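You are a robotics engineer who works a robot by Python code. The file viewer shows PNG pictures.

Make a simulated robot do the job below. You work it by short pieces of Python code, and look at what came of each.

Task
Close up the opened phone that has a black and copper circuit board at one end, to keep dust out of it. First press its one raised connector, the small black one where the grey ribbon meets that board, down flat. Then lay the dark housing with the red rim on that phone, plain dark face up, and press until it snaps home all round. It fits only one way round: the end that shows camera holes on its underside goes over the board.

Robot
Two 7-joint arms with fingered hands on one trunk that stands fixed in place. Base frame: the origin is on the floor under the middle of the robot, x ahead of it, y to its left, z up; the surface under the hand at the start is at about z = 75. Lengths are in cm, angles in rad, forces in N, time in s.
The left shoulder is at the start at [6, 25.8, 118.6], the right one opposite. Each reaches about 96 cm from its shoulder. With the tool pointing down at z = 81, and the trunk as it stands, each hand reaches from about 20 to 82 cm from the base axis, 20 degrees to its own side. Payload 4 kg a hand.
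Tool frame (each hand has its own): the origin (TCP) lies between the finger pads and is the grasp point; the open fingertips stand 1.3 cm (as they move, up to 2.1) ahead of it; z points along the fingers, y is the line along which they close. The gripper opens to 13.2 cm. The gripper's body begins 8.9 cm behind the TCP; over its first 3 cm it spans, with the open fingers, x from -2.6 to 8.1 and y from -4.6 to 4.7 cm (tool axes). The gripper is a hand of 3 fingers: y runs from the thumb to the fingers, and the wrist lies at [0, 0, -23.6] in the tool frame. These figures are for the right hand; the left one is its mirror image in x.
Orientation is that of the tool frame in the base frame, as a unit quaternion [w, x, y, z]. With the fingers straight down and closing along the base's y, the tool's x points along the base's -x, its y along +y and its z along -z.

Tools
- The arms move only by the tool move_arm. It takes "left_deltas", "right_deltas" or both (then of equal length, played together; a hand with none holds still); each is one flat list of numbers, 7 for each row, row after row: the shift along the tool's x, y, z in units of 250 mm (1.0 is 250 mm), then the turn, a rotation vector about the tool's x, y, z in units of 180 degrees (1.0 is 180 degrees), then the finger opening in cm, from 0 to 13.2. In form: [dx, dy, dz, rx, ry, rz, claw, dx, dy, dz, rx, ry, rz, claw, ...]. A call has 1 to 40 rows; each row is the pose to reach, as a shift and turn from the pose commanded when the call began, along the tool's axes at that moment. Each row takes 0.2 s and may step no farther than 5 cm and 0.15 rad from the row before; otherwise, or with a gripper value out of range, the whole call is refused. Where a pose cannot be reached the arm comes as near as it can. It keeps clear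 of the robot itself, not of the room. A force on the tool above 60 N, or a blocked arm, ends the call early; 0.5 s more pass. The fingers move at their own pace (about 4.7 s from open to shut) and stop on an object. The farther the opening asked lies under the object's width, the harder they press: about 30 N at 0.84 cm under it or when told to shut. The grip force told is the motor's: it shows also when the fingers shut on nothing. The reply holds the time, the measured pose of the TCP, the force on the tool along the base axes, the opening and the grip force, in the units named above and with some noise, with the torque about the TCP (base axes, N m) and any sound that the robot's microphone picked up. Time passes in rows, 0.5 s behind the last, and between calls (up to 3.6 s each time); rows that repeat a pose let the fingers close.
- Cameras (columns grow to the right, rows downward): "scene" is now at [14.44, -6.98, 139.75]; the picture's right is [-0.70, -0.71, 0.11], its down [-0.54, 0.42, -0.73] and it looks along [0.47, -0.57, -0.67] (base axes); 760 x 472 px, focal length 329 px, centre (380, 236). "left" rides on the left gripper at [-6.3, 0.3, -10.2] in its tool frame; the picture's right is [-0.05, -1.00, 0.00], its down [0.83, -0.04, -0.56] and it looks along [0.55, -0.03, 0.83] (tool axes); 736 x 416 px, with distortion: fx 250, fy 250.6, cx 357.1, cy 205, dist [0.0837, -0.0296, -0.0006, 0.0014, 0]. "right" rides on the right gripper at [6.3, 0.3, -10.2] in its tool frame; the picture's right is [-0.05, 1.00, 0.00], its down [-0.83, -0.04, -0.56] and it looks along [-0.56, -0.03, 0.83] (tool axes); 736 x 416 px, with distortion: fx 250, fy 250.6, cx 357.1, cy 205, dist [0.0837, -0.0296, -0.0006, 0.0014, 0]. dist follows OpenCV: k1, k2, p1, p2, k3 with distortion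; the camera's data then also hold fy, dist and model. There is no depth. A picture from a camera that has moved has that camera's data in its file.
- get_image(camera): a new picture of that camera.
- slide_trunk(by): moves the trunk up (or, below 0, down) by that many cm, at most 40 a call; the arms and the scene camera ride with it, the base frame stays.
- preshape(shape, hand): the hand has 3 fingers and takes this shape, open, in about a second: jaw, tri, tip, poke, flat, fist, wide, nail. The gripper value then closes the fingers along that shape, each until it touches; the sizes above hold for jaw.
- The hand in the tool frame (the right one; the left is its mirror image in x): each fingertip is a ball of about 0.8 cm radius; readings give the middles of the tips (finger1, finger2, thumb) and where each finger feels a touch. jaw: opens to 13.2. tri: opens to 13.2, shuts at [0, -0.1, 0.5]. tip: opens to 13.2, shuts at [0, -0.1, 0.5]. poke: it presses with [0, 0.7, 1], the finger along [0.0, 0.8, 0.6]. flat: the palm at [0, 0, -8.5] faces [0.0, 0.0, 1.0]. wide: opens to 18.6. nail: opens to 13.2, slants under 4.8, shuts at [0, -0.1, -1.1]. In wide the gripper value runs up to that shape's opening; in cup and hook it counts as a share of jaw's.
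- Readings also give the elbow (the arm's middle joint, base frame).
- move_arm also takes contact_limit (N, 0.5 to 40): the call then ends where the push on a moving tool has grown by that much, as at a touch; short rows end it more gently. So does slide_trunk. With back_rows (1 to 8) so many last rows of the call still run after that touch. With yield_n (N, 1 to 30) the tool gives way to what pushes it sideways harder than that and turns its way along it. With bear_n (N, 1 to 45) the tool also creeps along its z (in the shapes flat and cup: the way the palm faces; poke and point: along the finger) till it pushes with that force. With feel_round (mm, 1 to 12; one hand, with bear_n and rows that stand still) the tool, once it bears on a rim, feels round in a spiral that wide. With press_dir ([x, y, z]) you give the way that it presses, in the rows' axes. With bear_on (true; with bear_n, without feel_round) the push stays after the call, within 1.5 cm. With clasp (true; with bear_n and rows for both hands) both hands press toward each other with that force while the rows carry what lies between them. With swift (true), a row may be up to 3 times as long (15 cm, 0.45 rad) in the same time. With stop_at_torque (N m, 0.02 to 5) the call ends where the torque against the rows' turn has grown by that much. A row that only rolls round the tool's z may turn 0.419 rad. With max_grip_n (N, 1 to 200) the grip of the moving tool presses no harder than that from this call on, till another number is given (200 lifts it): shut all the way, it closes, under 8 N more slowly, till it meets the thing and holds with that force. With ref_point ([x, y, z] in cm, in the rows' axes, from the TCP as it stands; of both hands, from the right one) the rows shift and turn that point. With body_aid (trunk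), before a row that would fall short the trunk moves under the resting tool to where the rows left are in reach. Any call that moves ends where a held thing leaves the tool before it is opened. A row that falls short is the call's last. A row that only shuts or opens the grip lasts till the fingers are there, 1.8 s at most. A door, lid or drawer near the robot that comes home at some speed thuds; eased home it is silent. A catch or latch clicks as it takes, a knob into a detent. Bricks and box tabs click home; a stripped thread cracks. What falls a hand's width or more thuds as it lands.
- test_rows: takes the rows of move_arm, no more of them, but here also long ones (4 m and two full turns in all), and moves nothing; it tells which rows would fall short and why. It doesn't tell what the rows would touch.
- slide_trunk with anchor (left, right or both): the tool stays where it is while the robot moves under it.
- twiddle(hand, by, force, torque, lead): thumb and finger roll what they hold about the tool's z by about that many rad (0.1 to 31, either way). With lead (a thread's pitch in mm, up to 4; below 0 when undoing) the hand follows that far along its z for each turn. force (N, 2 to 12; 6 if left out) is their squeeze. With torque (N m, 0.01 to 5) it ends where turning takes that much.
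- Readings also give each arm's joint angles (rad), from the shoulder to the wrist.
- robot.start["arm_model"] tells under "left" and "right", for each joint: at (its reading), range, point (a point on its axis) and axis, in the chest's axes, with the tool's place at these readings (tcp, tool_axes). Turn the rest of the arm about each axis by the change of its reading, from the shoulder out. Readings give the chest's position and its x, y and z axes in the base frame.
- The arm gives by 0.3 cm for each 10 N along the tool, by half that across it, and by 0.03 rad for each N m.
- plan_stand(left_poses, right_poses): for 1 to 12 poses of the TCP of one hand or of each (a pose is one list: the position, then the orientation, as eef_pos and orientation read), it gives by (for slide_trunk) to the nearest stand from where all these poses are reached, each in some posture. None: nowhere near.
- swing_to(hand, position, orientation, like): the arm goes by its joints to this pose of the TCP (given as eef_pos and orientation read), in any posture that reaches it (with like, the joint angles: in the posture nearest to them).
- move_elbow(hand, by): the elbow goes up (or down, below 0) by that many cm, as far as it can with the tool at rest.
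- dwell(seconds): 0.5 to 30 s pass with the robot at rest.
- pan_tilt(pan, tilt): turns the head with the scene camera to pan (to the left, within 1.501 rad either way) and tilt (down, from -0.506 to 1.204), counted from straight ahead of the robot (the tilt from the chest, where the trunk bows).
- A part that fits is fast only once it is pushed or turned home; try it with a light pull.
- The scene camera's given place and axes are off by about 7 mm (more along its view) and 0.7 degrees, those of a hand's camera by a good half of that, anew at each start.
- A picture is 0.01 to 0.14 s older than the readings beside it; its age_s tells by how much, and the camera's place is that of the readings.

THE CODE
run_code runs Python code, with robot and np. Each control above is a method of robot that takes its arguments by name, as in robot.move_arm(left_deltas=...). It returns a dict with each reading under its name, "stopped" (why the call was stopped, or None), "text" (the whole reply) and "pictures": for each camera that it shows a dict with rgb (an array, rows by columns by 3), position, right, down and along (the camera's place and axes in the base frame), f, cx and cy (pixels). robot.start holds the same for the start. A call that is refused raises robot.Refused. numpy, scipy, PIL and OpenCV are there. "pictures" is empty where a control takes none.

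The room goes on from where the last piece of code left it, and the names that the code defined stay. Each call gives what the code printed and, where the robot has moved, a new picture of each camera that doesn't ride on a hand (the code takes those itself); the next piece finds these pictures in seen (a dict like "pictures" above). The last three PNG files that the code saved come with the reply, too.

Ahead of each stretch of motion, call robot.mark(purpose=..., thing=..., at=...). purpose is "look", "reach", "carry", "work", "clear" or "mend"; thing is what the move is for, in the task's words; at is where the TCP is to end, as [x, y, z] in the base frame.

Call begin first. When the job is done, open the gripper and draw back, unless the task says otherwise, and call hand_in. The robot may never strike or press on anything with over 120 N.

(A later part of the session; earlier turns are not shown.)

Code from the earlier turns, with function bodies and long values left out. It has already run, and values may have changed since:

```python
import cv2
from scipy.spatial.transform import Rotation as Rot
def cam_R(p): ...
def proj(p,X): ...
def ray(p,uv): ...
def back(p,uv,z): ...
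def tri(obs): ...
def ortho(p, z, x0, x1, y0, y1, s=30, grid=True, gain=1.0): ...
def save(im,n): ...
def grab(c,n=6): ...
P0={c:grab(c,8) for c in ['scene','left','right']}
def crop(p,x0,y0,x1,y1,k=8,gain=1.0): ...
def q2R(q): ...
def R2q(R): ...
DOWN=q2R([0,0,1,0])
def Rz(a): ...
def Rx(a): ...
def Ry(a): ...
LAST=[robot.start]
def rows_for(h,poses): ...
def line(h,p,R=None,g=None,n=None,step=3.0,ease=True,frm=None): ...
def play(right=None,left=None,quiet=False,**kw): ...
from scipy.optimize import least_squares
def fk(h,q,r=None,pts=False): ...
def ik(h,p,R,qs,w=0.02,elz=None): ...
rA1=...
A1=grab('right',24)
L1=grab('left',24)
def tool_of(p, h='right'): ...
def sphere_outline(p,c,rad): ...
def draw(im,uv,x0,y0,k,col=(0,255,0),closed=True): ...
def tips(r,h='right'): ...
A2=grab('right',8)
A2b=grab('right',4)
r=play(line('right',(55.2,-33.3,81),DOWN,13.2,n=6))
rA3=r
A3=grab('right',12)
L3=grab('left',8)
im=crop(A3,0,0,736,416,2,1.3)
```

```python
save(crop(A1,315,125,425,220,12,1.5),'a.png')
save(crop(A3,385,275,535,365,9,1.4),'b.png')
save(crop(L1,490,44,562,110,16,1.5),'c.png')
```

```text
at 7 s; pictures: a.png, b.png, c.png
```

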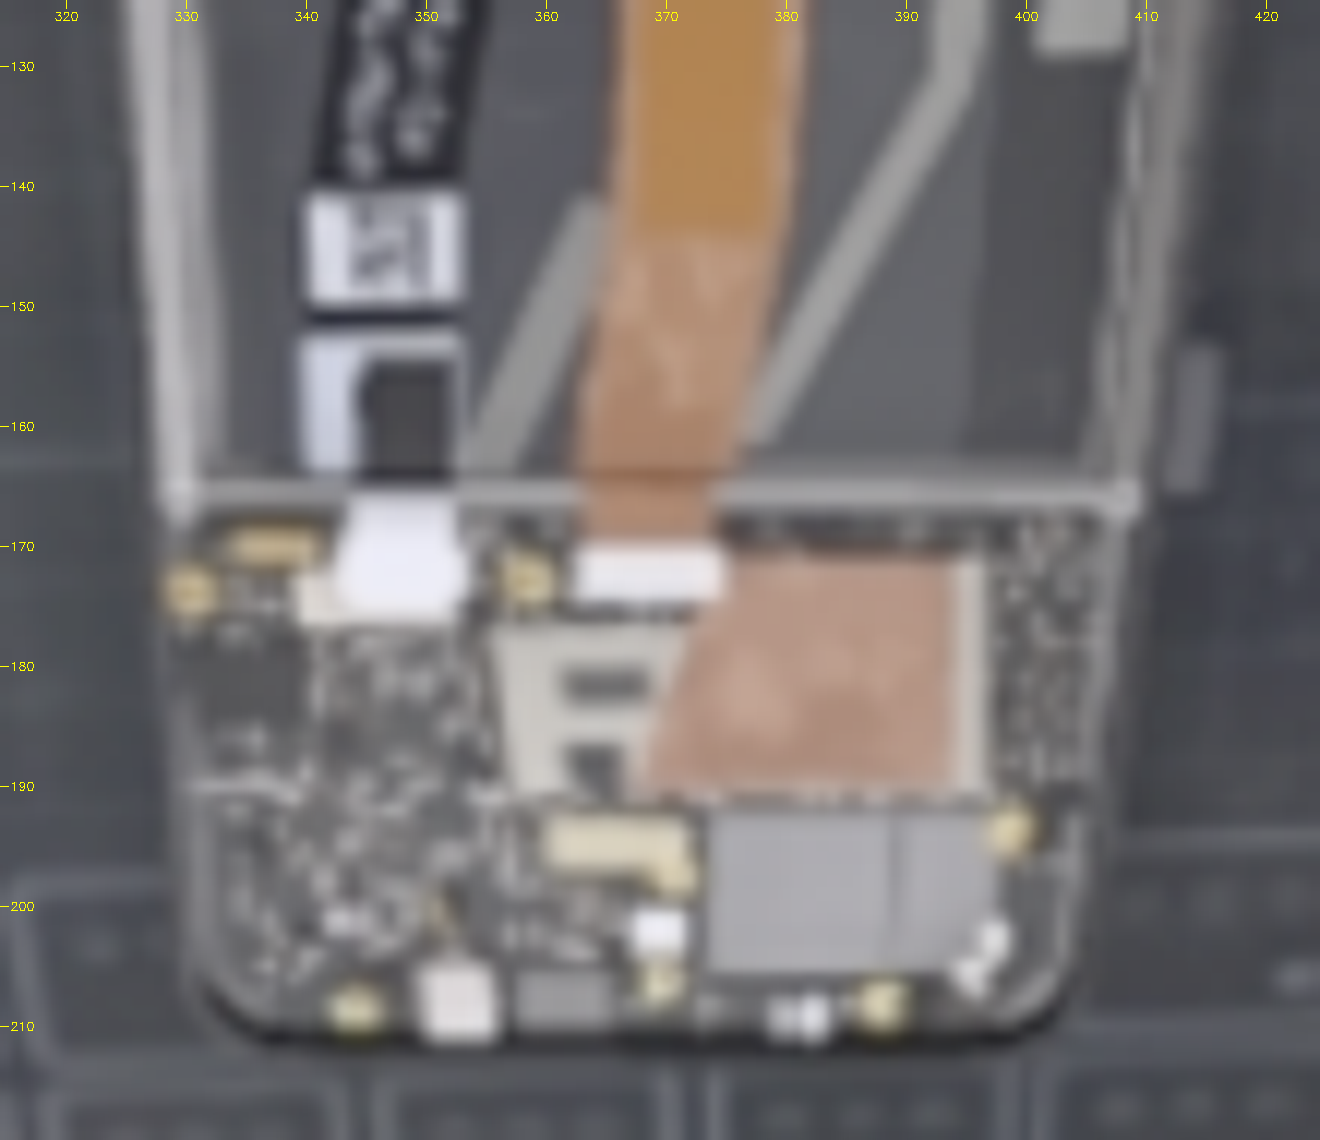

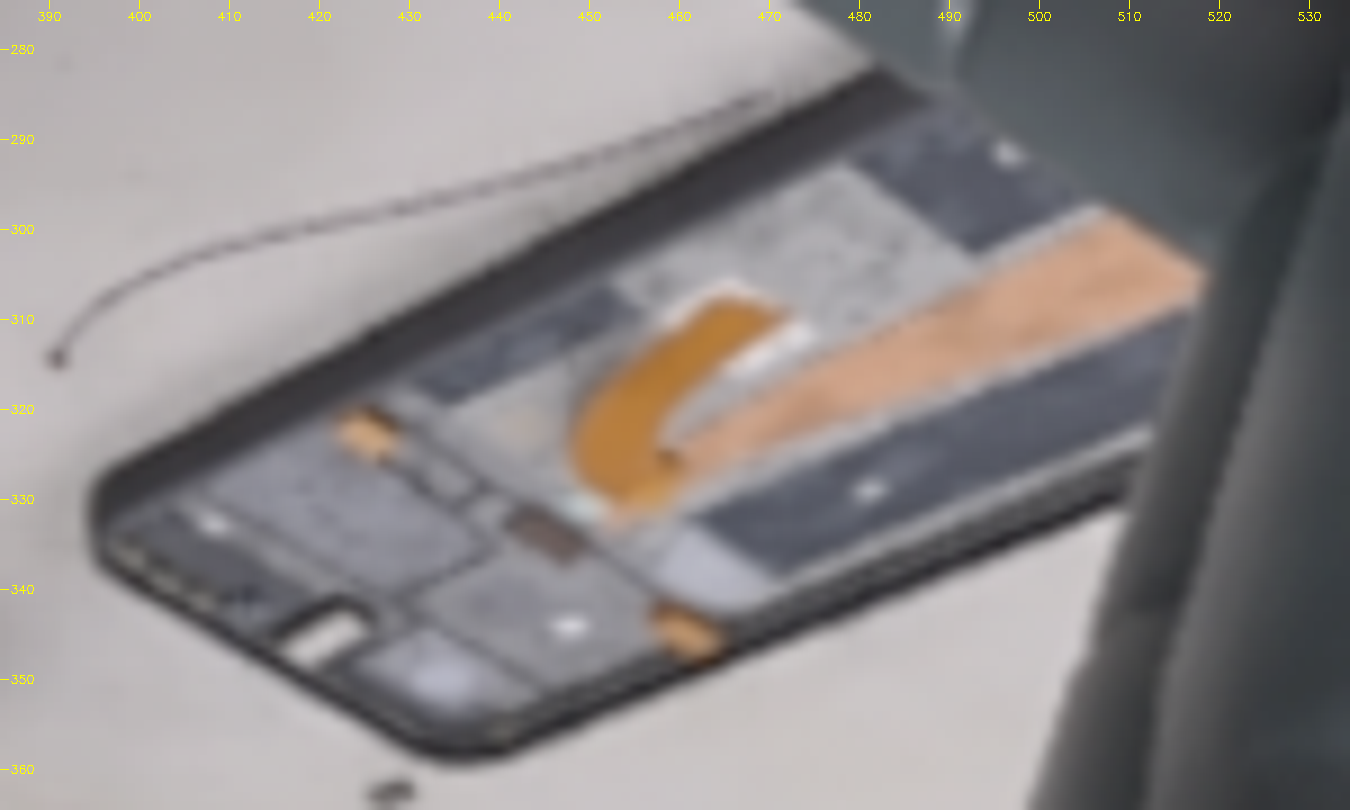

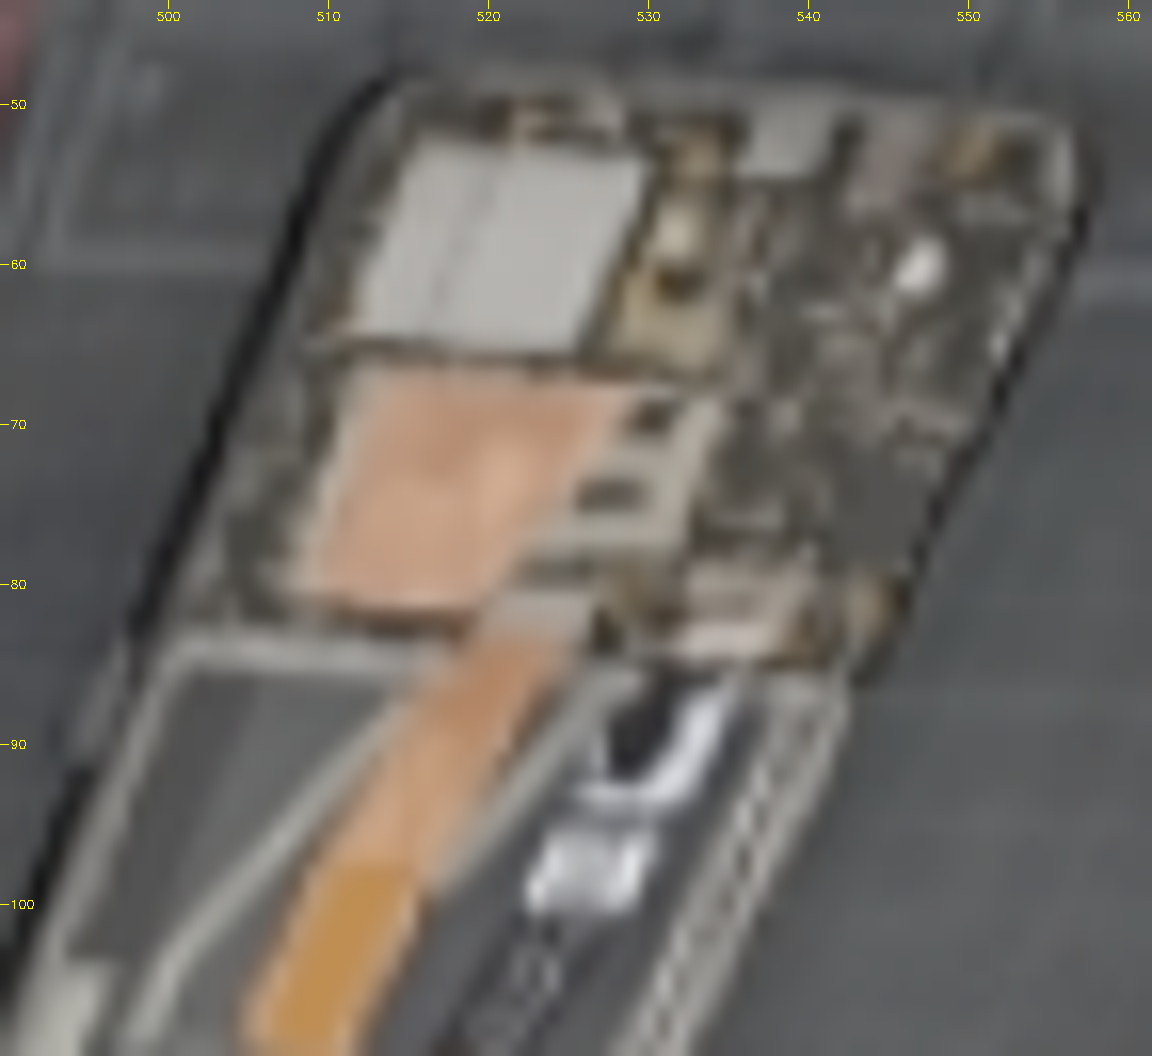

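```python
S3=grab('scene',8)
def T(r,pts,h='right'): return np.array(r[h+'_eef_pos'])+q2R(r[h+'_orientation']).apply(pts)
ims=[]
for p,r,box in [(L1,rA1,(480,95,600,175)),(L3,rA3,(480,60,600,140))]:
    im=crop(p,*box,8,1.5); im0=im.copy()
    for c in tips(r): draw(im,sphere_outline(p,c,0.8),box[0],box[1],8)
    for x in (-2.3,0,2.3):
        draw(im,proj(p,T(r,[[x,4,-9],[x,6.8,-4.8]])),box[0],box[1],8,(255,0,0),False)
    ims.append(np.hstack([im0,im]))
save(np.vstack(ims),'a.png')
box=(260,220,350,320); im=crop(S3,*box,9,1.4); im0=im.copy()
for c in tips(rA3): draw(im,sphere_outline(S3,c,0.8),box[0],box[1],9)
save(np.hstack([im0,im]),'b.png')
```

```text
at 7 s; pictures: a.png, b.png
```

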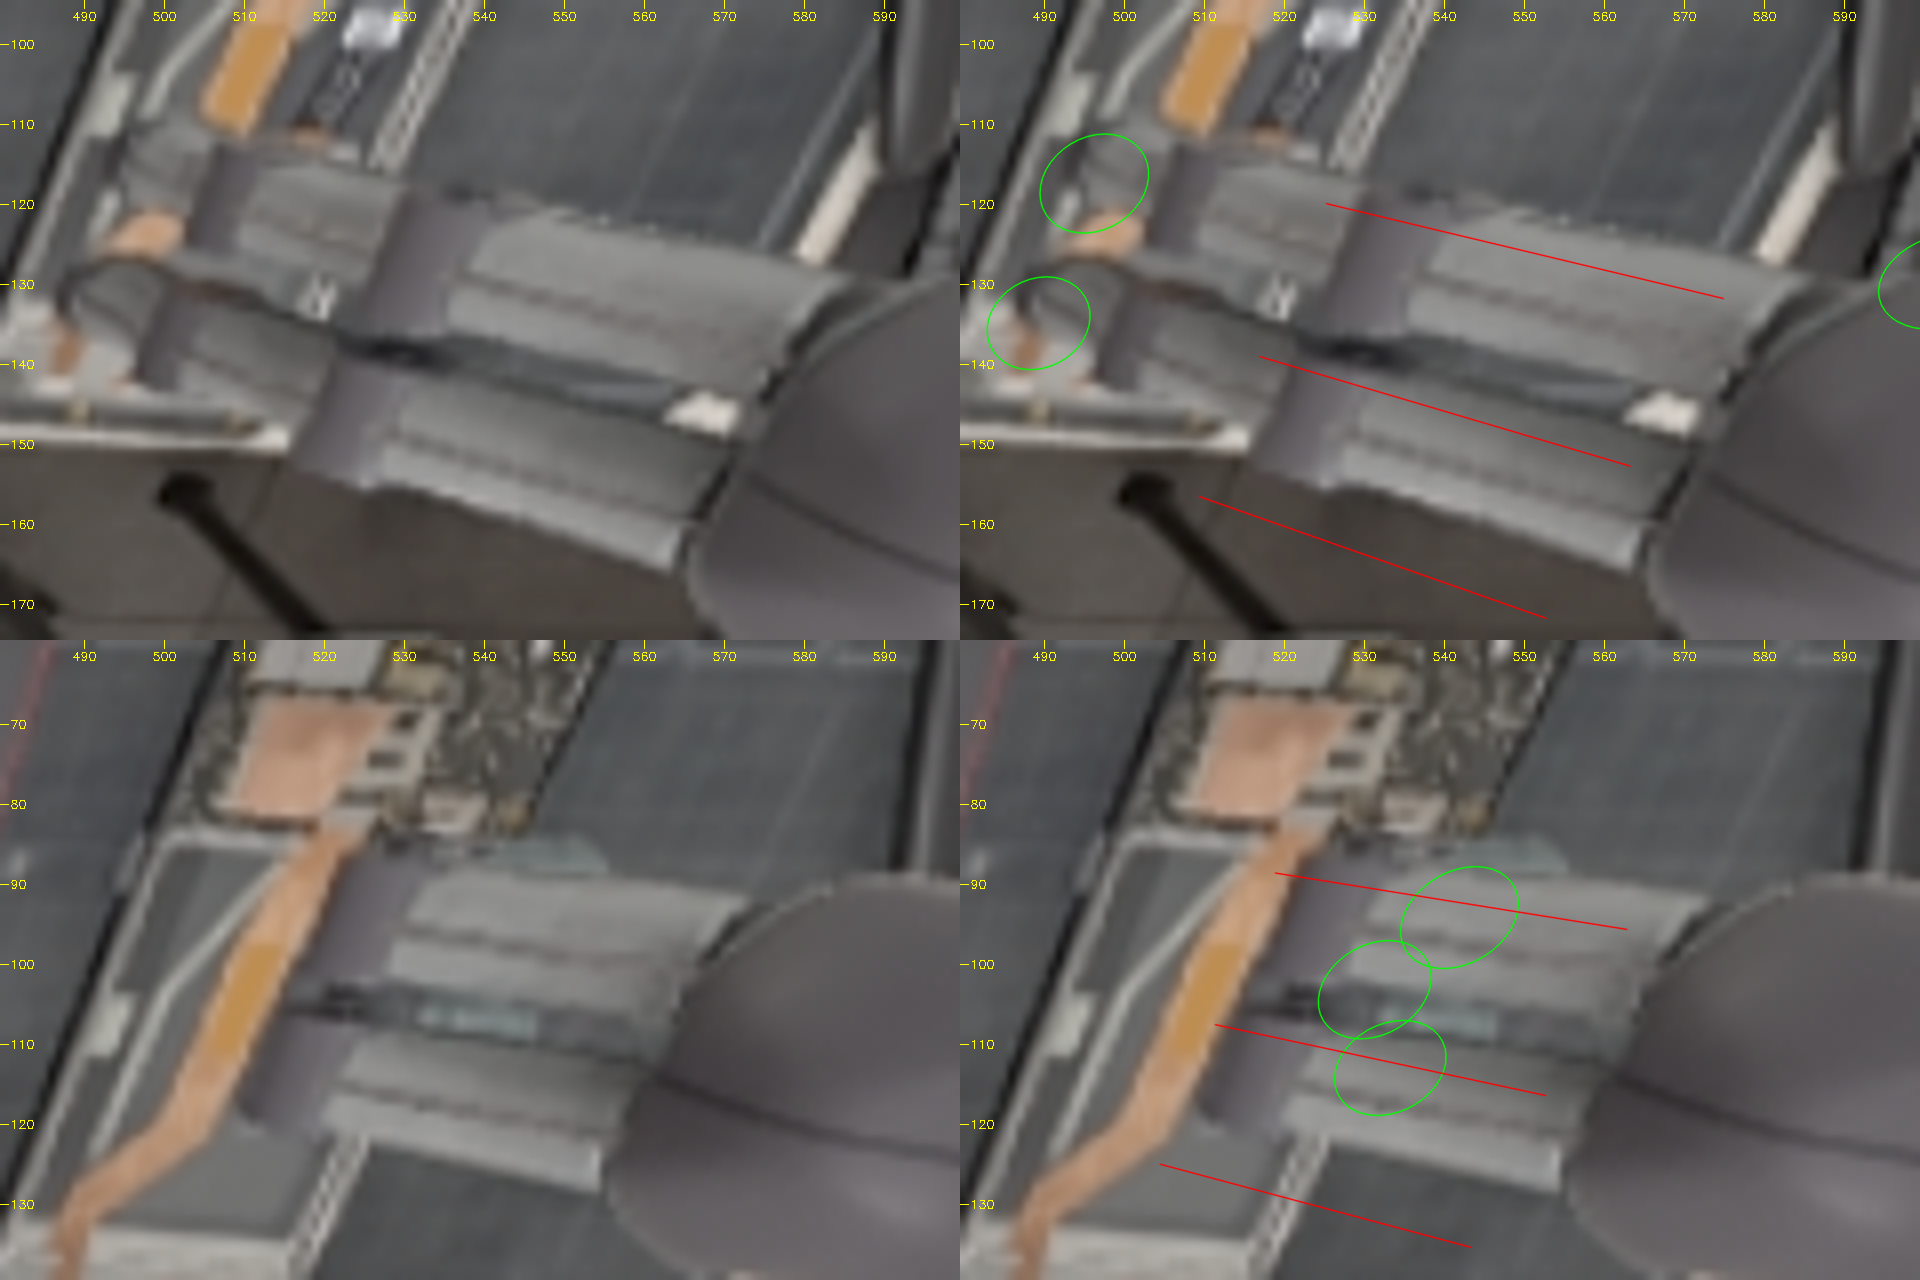

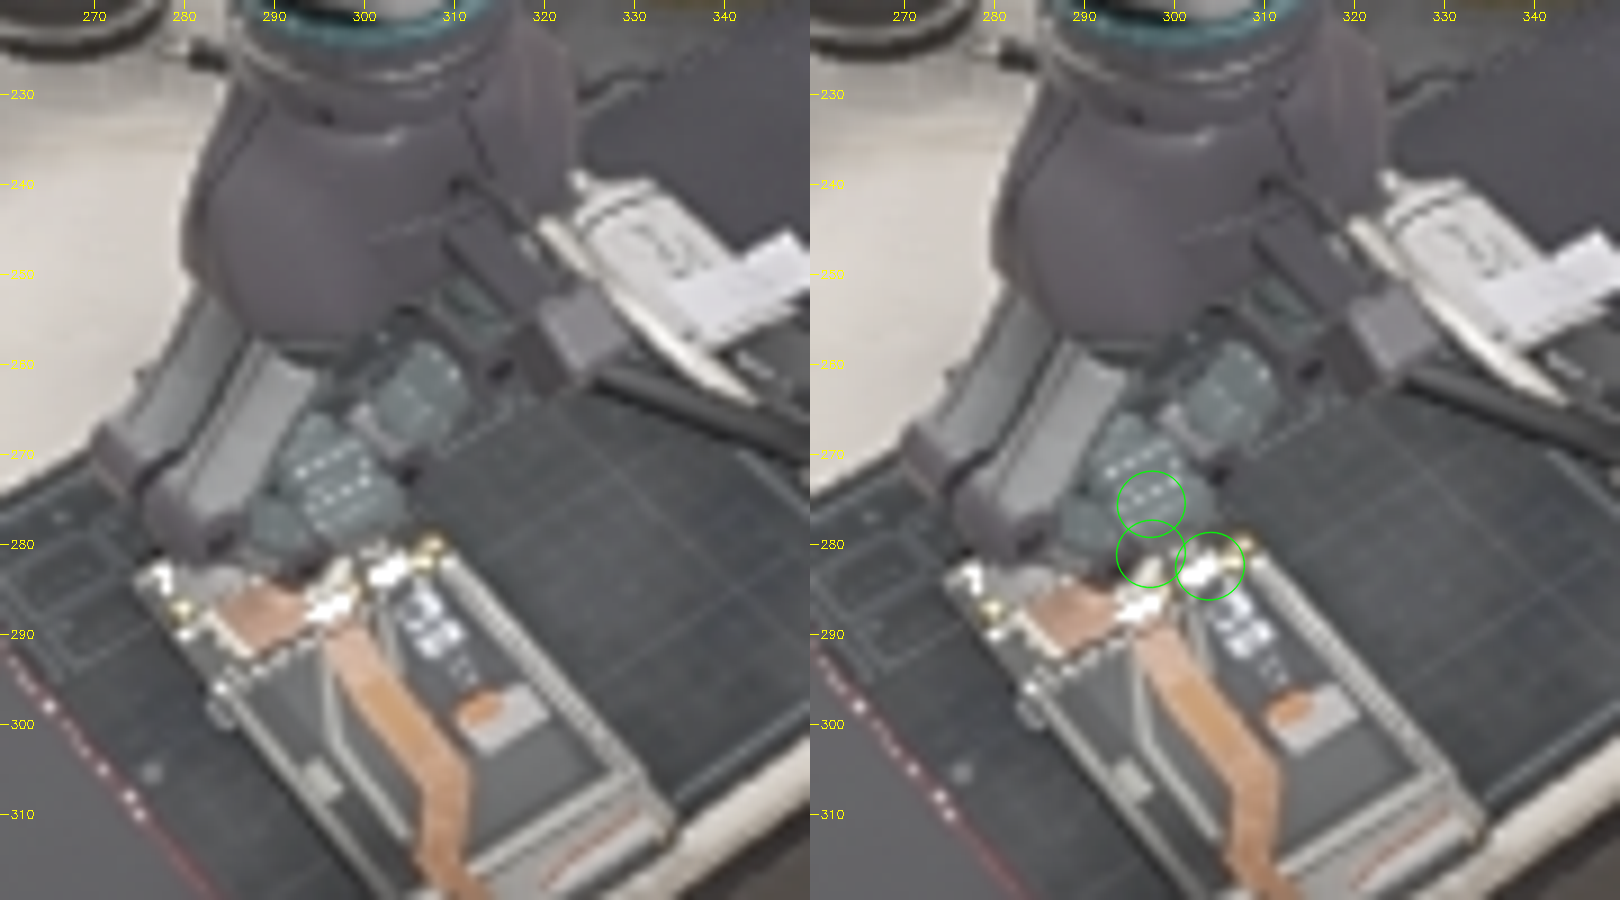

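```python
robot.mark(purpose='reach',thing='raised connector',at=[56.15,-33.45,79.3])
r=play(line('right',(56.15,-33.45,79.3),DOWN,0,n=5)); rA4=r
A4=grab('right',8); L4=grab('left',8)
print(A4['position'])
im=crop(A4,0,0,736,416,2,1.3)
for c in tips(r): draw(im,sphere_outline(A4,c,0.8),0,0,2)
save(im,'a.png')
```

```text
t: 8.9
right_eef_pos: [56.23, -33.57, 79.39]
right_orientation: [0.0, -0.002, 1.0, 0.0]
right_contact_force: [0.1, -0.1, 1.3]
right_wrist_torque: [0.02, 0.0, -0.01]
right_grip_width: 0.01
right_gripper_force: 0.0
right_shape: poke
right_fingertips: [[1.2, 1.93, -2.22], [-1.29, 1.87, -2.18], [-0.08, 2.72, -2.1]]
right_joint angles: [0.904, 0.918, -0.812, 1.513, -2.035, 1.593, 1.974]
right_elbow: [22.96, -51.43, 103.86]
right joints allow a turn about the tool's z of: [1.047, -5.061]
chest position: [2.54, -0.2, 119.25]
[ 49.77 -33.23  89.51]
at 9 s; pictures: scene, a.png
```

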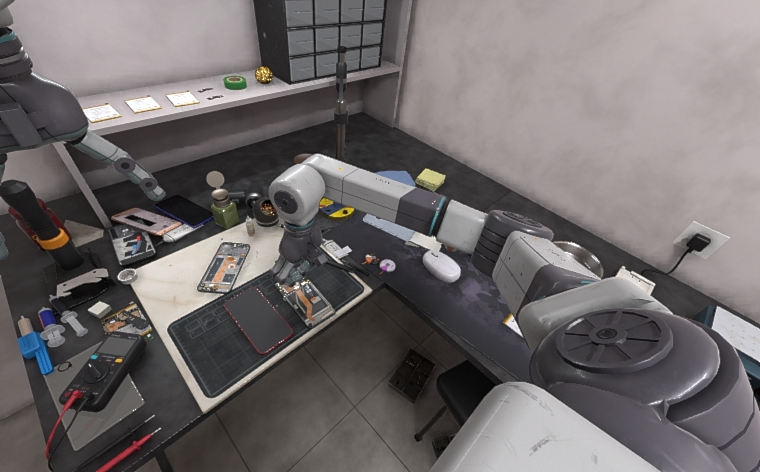

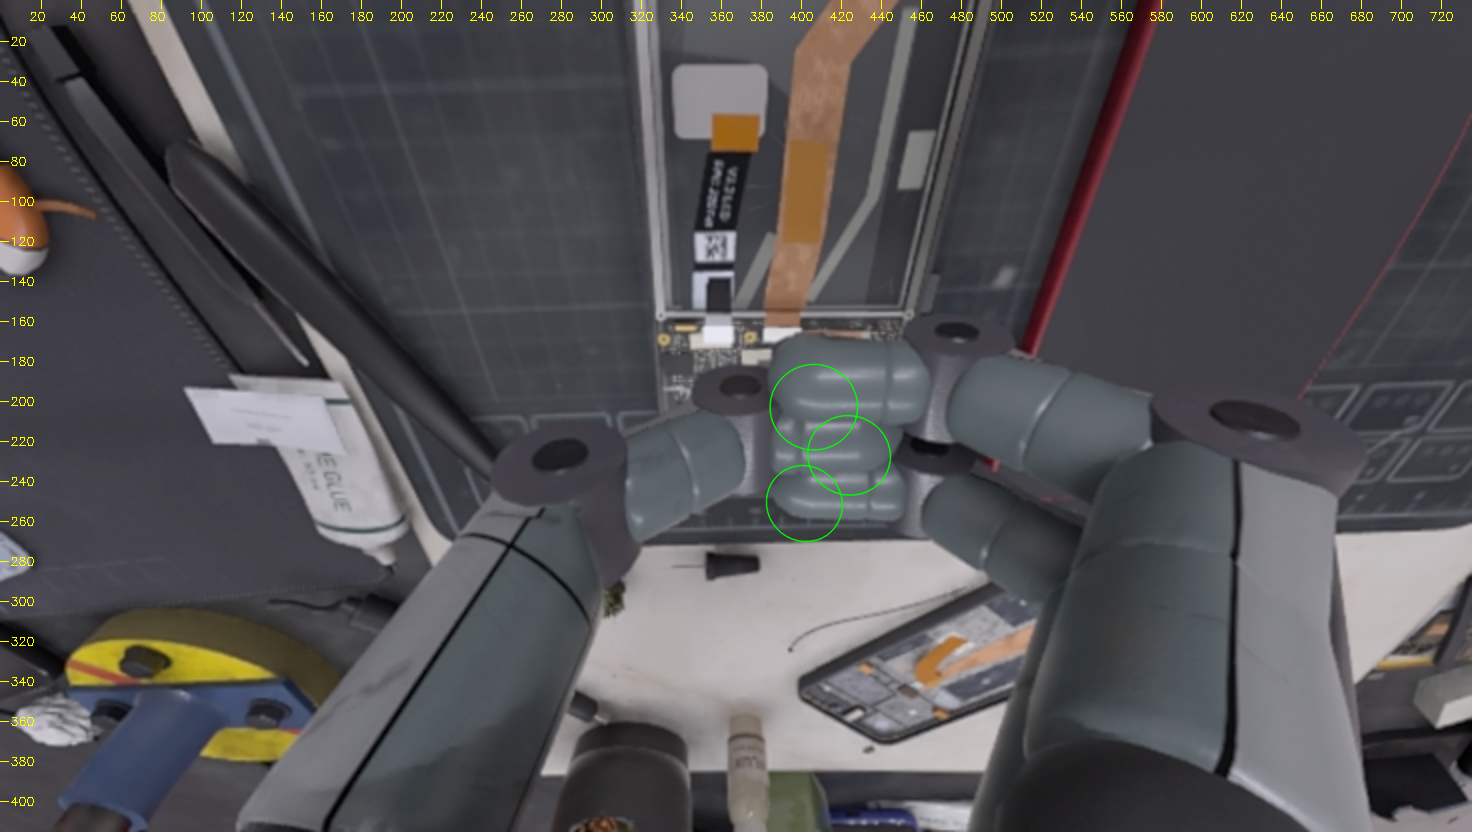

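```python
RP=Rx(8)*DOWN
robot.mark(purpose='mend',thing='raised connector',at=[56.1,-28.0,82])
r=play(line('right',(56.1,-28.0,82),RP,0,n=5),quiet=True)
A5=grab('right',8)
r=robot.preshape(shape='jaw',hand='right'); LAST[0]=r
robot.mark(purpose='reach',thing='raised connector',at=[56.1,-28.0,80.4])
r=play(line('right',(56.1,-28.0,80.4),RP,9.4,n=7)); rA6=r
A6=grab('right',8); L6=grab('left',8)
print(A5['position'],A6['position'],tips(r))
im=crop(A6,0,0,736,416,2,1.3)
for c in tips(r): draw(im,sphere_outline(A6,c,0.8),0,0,2)
save(im,'a.png')
u,v=proj(A5,[55.9,-33.4,76.5]).astype(int)
save(crop(A5,u-40,v-45,u+50,v+30,12,1.3),'b.png')
```

```text
t: 14.1
right_eef_pos: [56.01, -27.91, 80.37]
right_orientation: [0.001, -0.001, 0.997, 0.072]
right_contact_force: [0.8, -0.6, 0.2]
right_wrist_torque: [0.02, 0.01, -0.04]
right_grip_width: 9.38
right_gripper_force: 0.0
right_shape: jaw
right_fingertips: [[1.19, 5.5, 0.55], [-1.22, 5.44, 0.52], [0.02, -5.61, 0.5]]
right_joint angles: [0.885, 0.867, -0.778, 1.532, -1.95, 1.569, 2.011]
right_elbow: [23.32, -50.24, 102.5]
right joints allow a turn about the tool's z of: [1.047, -5.061]
chest position: [2.54, -0.19, 119.25]
[ 49.64 -29.17  92.2 ] [ 49.59 -29.    90.56] [[ 54.809 -22.39   80.613]
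 [ 57.219 -22.449  80.64 ]
 [ 56.003 -33.39   79.069]]
at 14 s; pictures: scene, a.png, b.png
```

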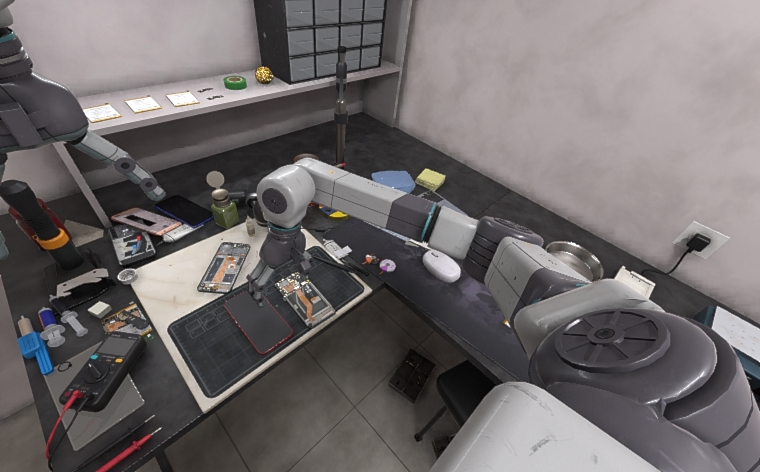

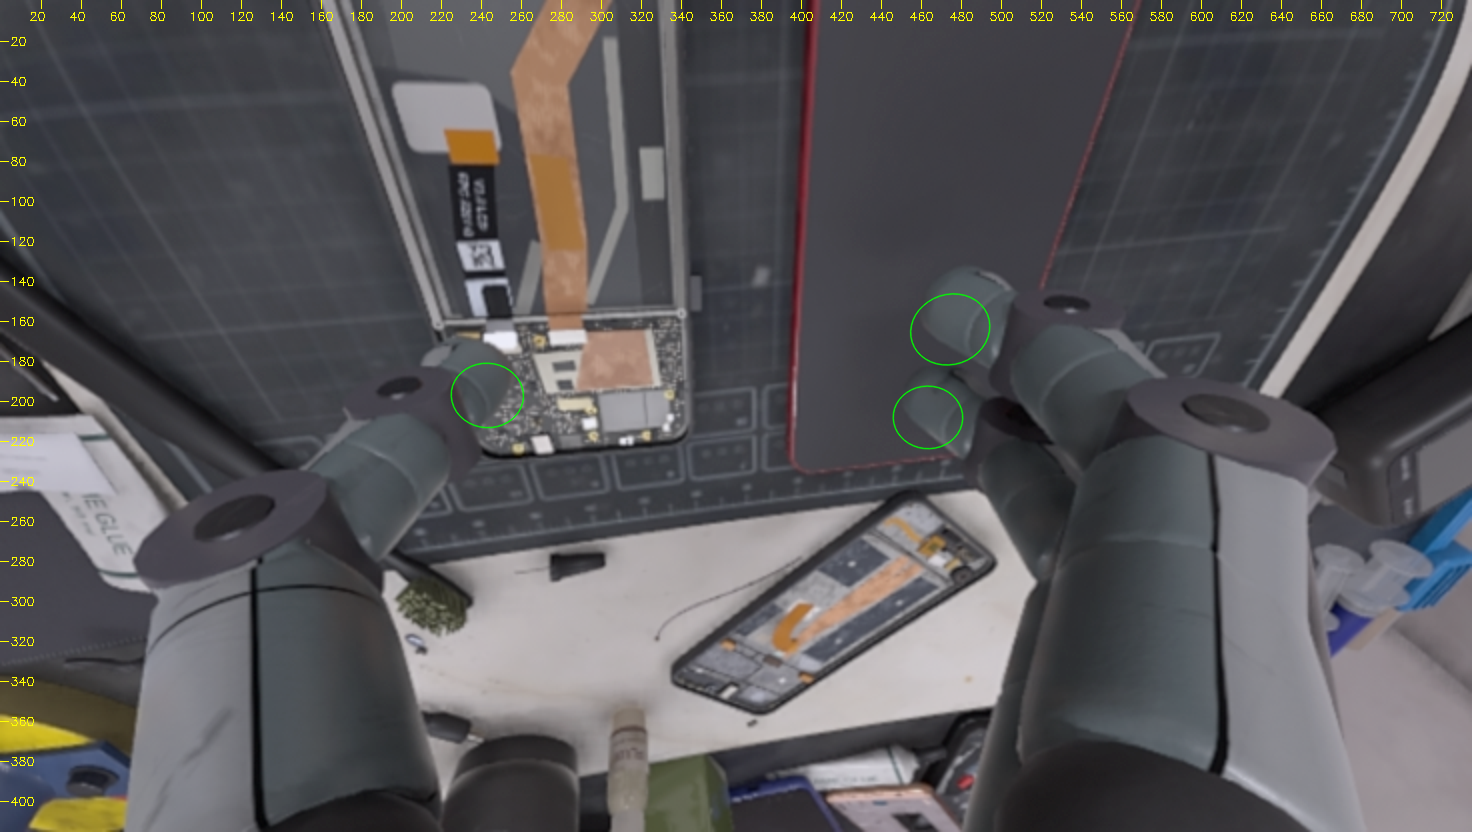

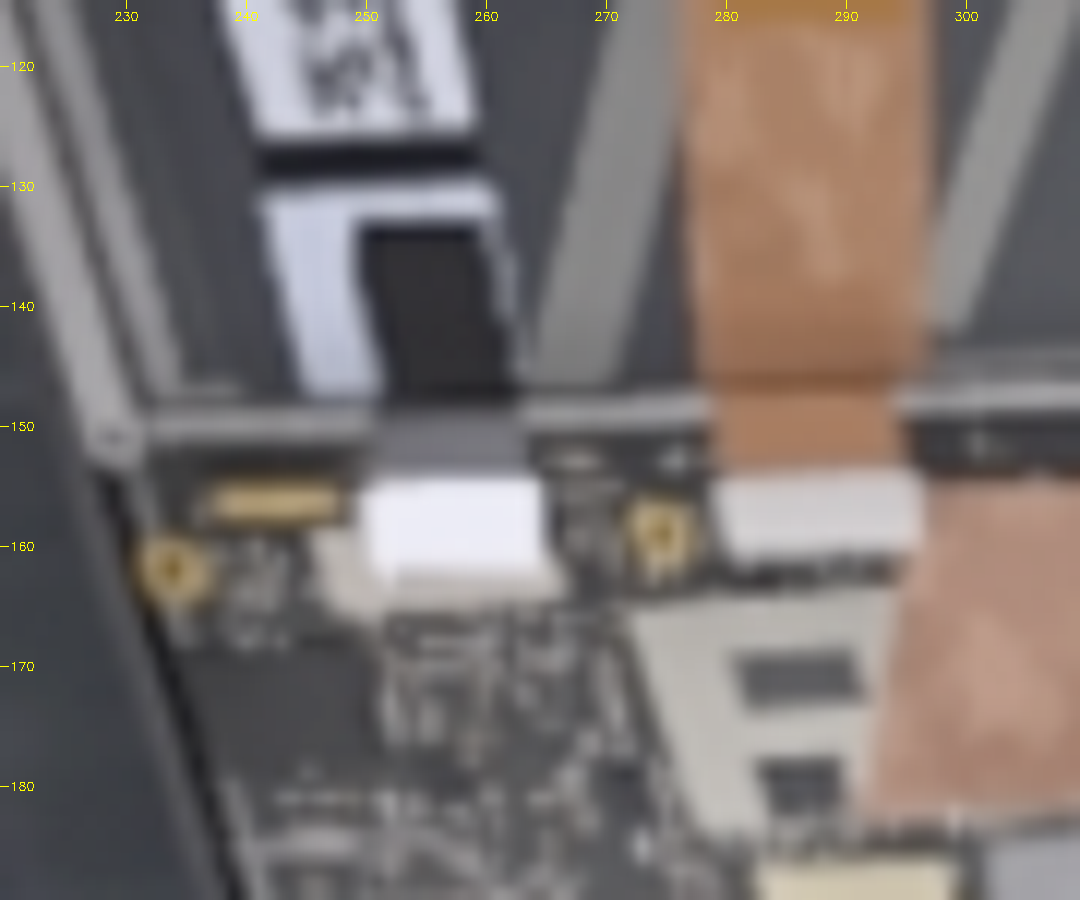

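```python
def patch(p,c,half,s=25):
    n=int(round(half*s)); t=np.arange(-n,n+1)/s
    X=np.stack([c[0]-t[:,None]+0*t[None,:],c[1]-t[None,:]+0*t[:,None],np.full((len(t),len(t)),c[2])],-1)
    uv=proj(p,X).astype(np.float32); H,W=p['rgb'].shape[:2]
    if uv[...,0].min()<1 or uv[...,1].min()<1 or uv[...,0].max()>W-2 or uv[...,1].max()>H-2: return None
    if 'g' not in p: p['g']=cv2.cvtColor(p['rgb'],cv2.COLOR_RGB2GRAY).astype(np.float32)
    return cv2.remap(p['g'],uv[...,0],uv[...,1],cv2.INTER_CUBIC)
def match(pa,pb,c,half=0.7,sr=0.5,s=25,cb=None):
    cb=c if cb is None else cb
    a=patch(pa,c,half,s); b=patch(pb,cb,half+sr,s)
    if a is None or b is None: return None
    ra=np.linalg.norm(c-pa['position'])/pa['f']*s; rb=np.linalg.norm(c-pb['position'])/pb['f']*s
    if rb>ra*1.15: a=cv2.GaussianBlur(a,(0,0),0.8*np.sqrt(rb*rb-ra*ra))
    if ra>rb*1.15: b=cv2.GaussianBlur(b,(0,0),0.8*np.sqrt(ra*ra-rb*rb))
    m=cv2.matchTemplate(b,a,cv2.TM_CCOEFF_NORMED); i,j=np.unravel_index(m.argmax(),m.shape)
    if i in(0,m.shape[0]-1) or j in(0,m.shape[1]-1): return None
    g=np.array([m[i+1,j]-m[i-1,j],m[i,j+1]-m[i,j-1]])/2; hxy=(m[i+1,j+1]+m[i-1,j-1]-m[i+1,j-1]-m[i-1,j+1])/4
    Hh=np.array([[m[i+1,j]+m[i-1,j]-2*m[i,j],hxy],[hxy,m[i,j+1]+m[i,j-1]-2*m[i,j]]]); ev=np.linalg.eigvalsh(-Hh)
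    if ev[0]<=0 or ev[0]/ev[1]<0.15: return None
    d=-np.linalg.solve(Hh,g); k=(m.shape[0]-1)/2
    return proj(pb,cb-np.array([i+d[0]-k,j+d[1]-k,0])/s),m[i,j]
def tracks_from(V,refs,z=75.9,reg=(44,74,-50,-8),thr=0.86):
    TR=[]
    for ref in refs:
        s=12; o=cv2.cvtColor(ortho(V[ref],z,*reg,s=s,grid=False,gain=1.6),cv2.COLOR_RGB2GRAY)
        for u,v in cv2.goodFeaturesToTrack(o,600,0.0005,10,blockSize=7)[:,0]:
            c=np.array([reg[1]-(v+.5)/s,reg[3]-(u+.5)/s,z])
            if any(np.linalg.norm(c-t[0])<0.7 for t in TR): continue
            ob={ref:proj(V[ref],c)}
            for k in V:
                if k!=ref:
                    m=match(V[ref],V[k],c)
                    if m and m[1]>thr: ob[k]=m[0]
            if len(ob)>=3: TR.append((c,ob))
    return TR
V={'0':P0['right'],'1':A1,'3':A3,'4':A4,'5':A5,'6':A6}
TR=tracks_from(V,['6','3','1'])
print(len(TR),{k:sum(k in t[1] for t in TR) for k in V})
def adj(p,m,e=np.zeros(6)):
    q=dict(p); C=cam_R(p)
    q['position']=np.array(p['position'])+C.T@m[:3]+e[:3]
    C2=Rot.from_rotvec(e[3:]).as_matrix()@C.T@Rot.from_rotvec(m[3:]).as_matrix()
    q['right'],q['down'],q['along']=C2.T; return q
def BA(V,TR,extra=None,sp=0.07,sa=0.002):
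    ks=list(V); idx={k:[i for i,t in enumerate(TR) if k in t[1]] for k in ks}
    uvs={k:np.array([TR[i][1][k] for i in idx[k]]) for k in ks}
    dc={k:np.array([cam_R(V[k])@ray(V[k],u) for u in uvs[k]]) for k in ks}
    W={k:np.ones(len(idx[k])) for k in ks}
    def solve(x):
        C={k:adj(V[k],x[:6],x[6+6*i:12+6*i]) for i,k in enumerate(ks)}
        A=np.zeros((len(TR),3,3)); b=np.zeros((len(TR),3)); X0=np.array([t[0] for t in TR])
        for k in ks:
            if not idx[k]: continue
            d=dc[k]@cam_R(C[k]); M=(np.eye(3)-d[:,:,None]*d[:,None,:])*((W[k]/np.linalg.norm(X0[idx[k]]-C[k]['position'],axis=1))**2)[:,None,None]
            A[idx[k]]+=M; b[idx[k]]+=M@C[k]['position']
        X=np.linalg.solve(A,b[...,None])[...,0]
        return C,X,{k:proj(C[k],X[idx[k]])-uvs[k] for k in ks if idx[k]}
    def f(x):
        C,X,E=solve(x)
        o=[(E[k]*W[k][:,None]).ravel()/0.35 for k in E]+[x[:6]/[.25,.25,.45,.006,.006,.006],x[6:]/np.tile([sp]*3+[sa]*3,len(ks))]
        if extra: o.append(extra(x,C,X))
        return np.concatenate(o)
    x=np.zeros(6+6*len(ks))
    for it in range(4):
        s=least_squares(f,x,x_scale=np.tile([1]*3+[.03]*3,len(ks)+1)); x=s.x; C,X,E=solve(x)
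        for k in E: W[k]=1/np.sqrt(1+(np.linalg.norm(E[k],axis=1)/0.4)**2)**(1+(it>1))
    print('mount',x[:3],np.degrees(x[3:6]),'sd',np.sqrt(np.diag(np.linalg.inv(s.jac.T@s.jac)))[:6])
    for i,k in enumerate(ks): print(k,x[6+6*i:9+6*i],np.degrees(x[9+6*i:12+6*i]),len(idx[k]),np.median(np.linalg.norm(E[k],axis=1)).round(2) if k in E else '')
    return C,X,x
C,X,xba=BA(V,TR)
im=ortho(C['1'],75.8,44,74,-50,-8,s=36,gain=1.4)
for P_,t in zip(X,TR):
    if len(t[1])>=4 or '0' in t[1]: cv2.putText(im,'%.1f'%(P_[2]-70),(int((-8-P_[1])*36)-8,int((74-P_[0])*36)+3),0,.36,(0,255,0),1)
save(im,'a.png')
print('cap',tri([(C['3'],(357.1,170.7)),(C['5'],(257.2,158.1)),(C['1'],(348,172.2)),(C['0'],(486.4,209.7))]))
print('ring',tri([(C['3'],(333.2,172.3)),(C['5'],(233.9,161.9)),(C['1'],(330.4,173.9)),(C['0'],(475.8,210.4))]))
```

```text
248 {'0': 119, '1': 239, '3': 108, '4': 112, '5': 189, '6': 194}
mount [ 0.295 -0.005 -0.051] [-0.031  0.068 -0.097] sd [0.221 0.243 0.359 0.004 0.003 0.004]
0 [ 0.007 -0.001  0.02 ] [0.002 0.019 0.006] 119 0.13
1 [-0.017  0.041 -0.049] [ 0.053 -0.009  0.006] 239 0.08
3 [-0.066 -0.031 -0.191] [0.064 0.03  0.022] 108 0.08
4 [-0.009  0.011  0.058] [-0.011 -0.038 -0.034] 112 0.08
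5 [0.023 0.013 0.043] [-0.083  0.023  0.053] 189 0.06
6 [ 0.061 -0.033  0.118] [-0.026 -0.03  -0.04 ] 194 0.07
cap (array([ 55.555, -33.116,  77.164]), [array([-0.1, -0.4]), array([0.2, 0.2]), array([-0., -0.]), array([-0. ,  0.1])])
ring (array([ 55.776, -34.635,  76.882]), [array([0.1, 0.2]), array([-0.5,  0.2]), array([ 0.3, -0.1]), array([-0. , -0.1])])
at 14 s; pictures: a.png
```

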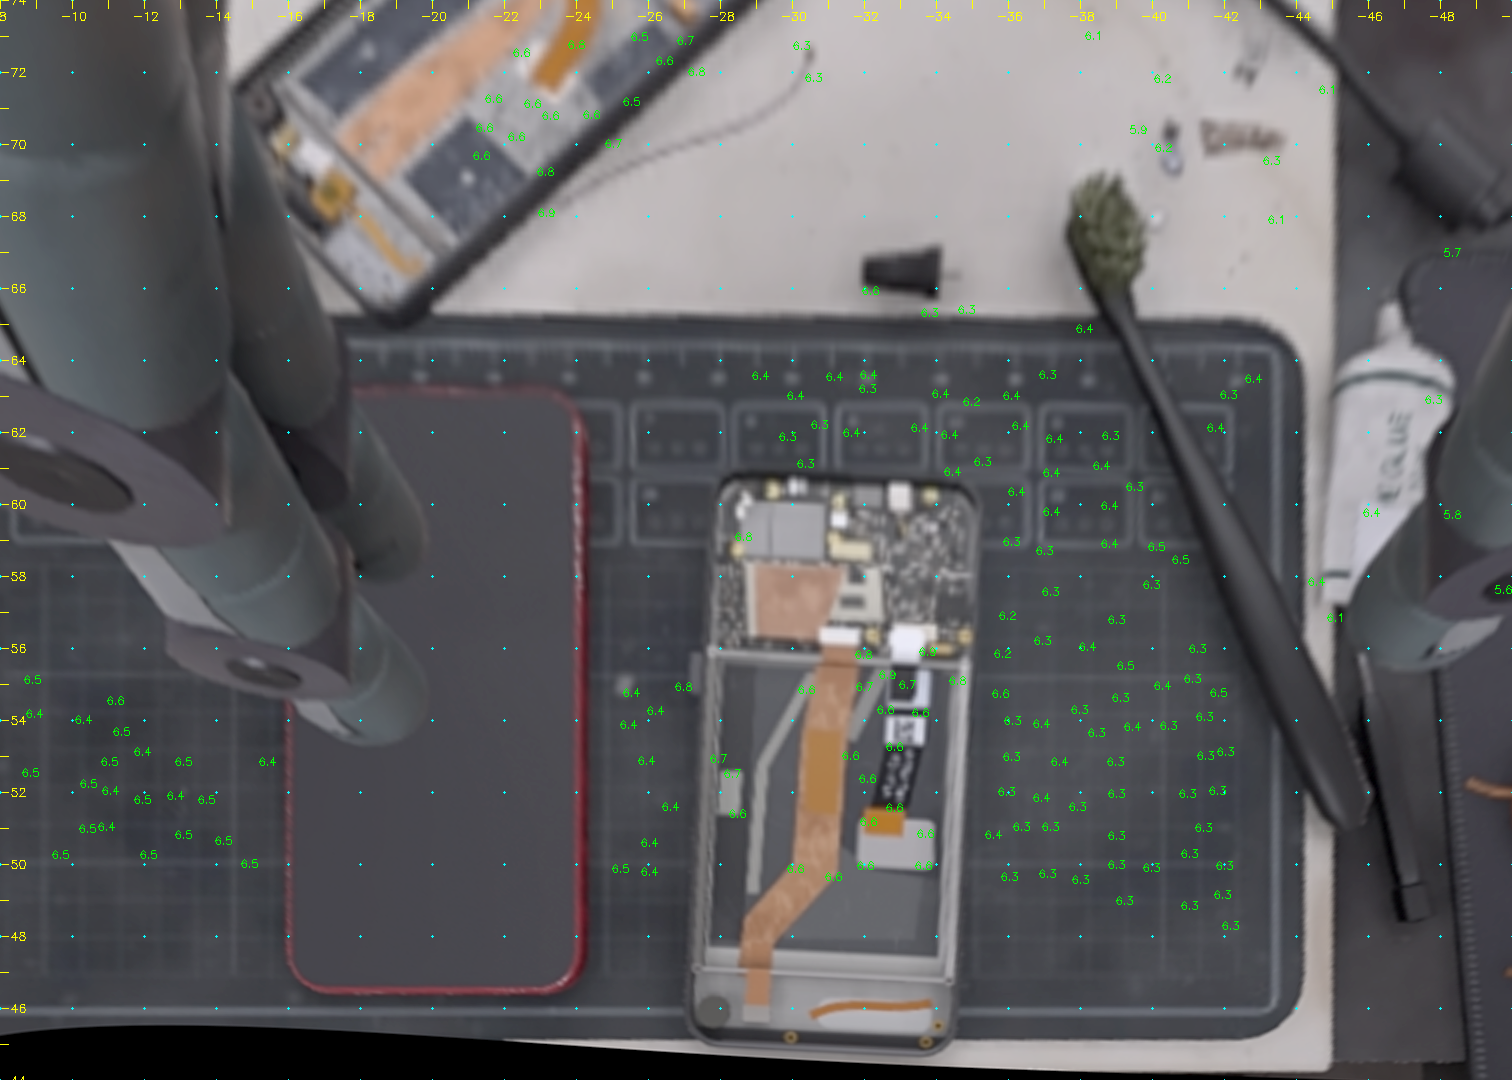

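```python
a=np.hstack([crop(A6,200,155,270,225,9,1.8),crop(A6,445,125,515,195,9,1.8),crop(A6,440,170,510,240,9,1.8)])
b=np.hstack([crop(A1,160,155,230,225,9,1.8),crop(A1,495,120,565,190,9,1.8),crop(A1,480,165,550,235,9,1.8)])
save(np.vstack([a,b]),'a.png')
save(crop(A4,365,155,475,270,9,1.7),'b.png')
```

```text
at 14 s; pictures: a.png, b.png
```

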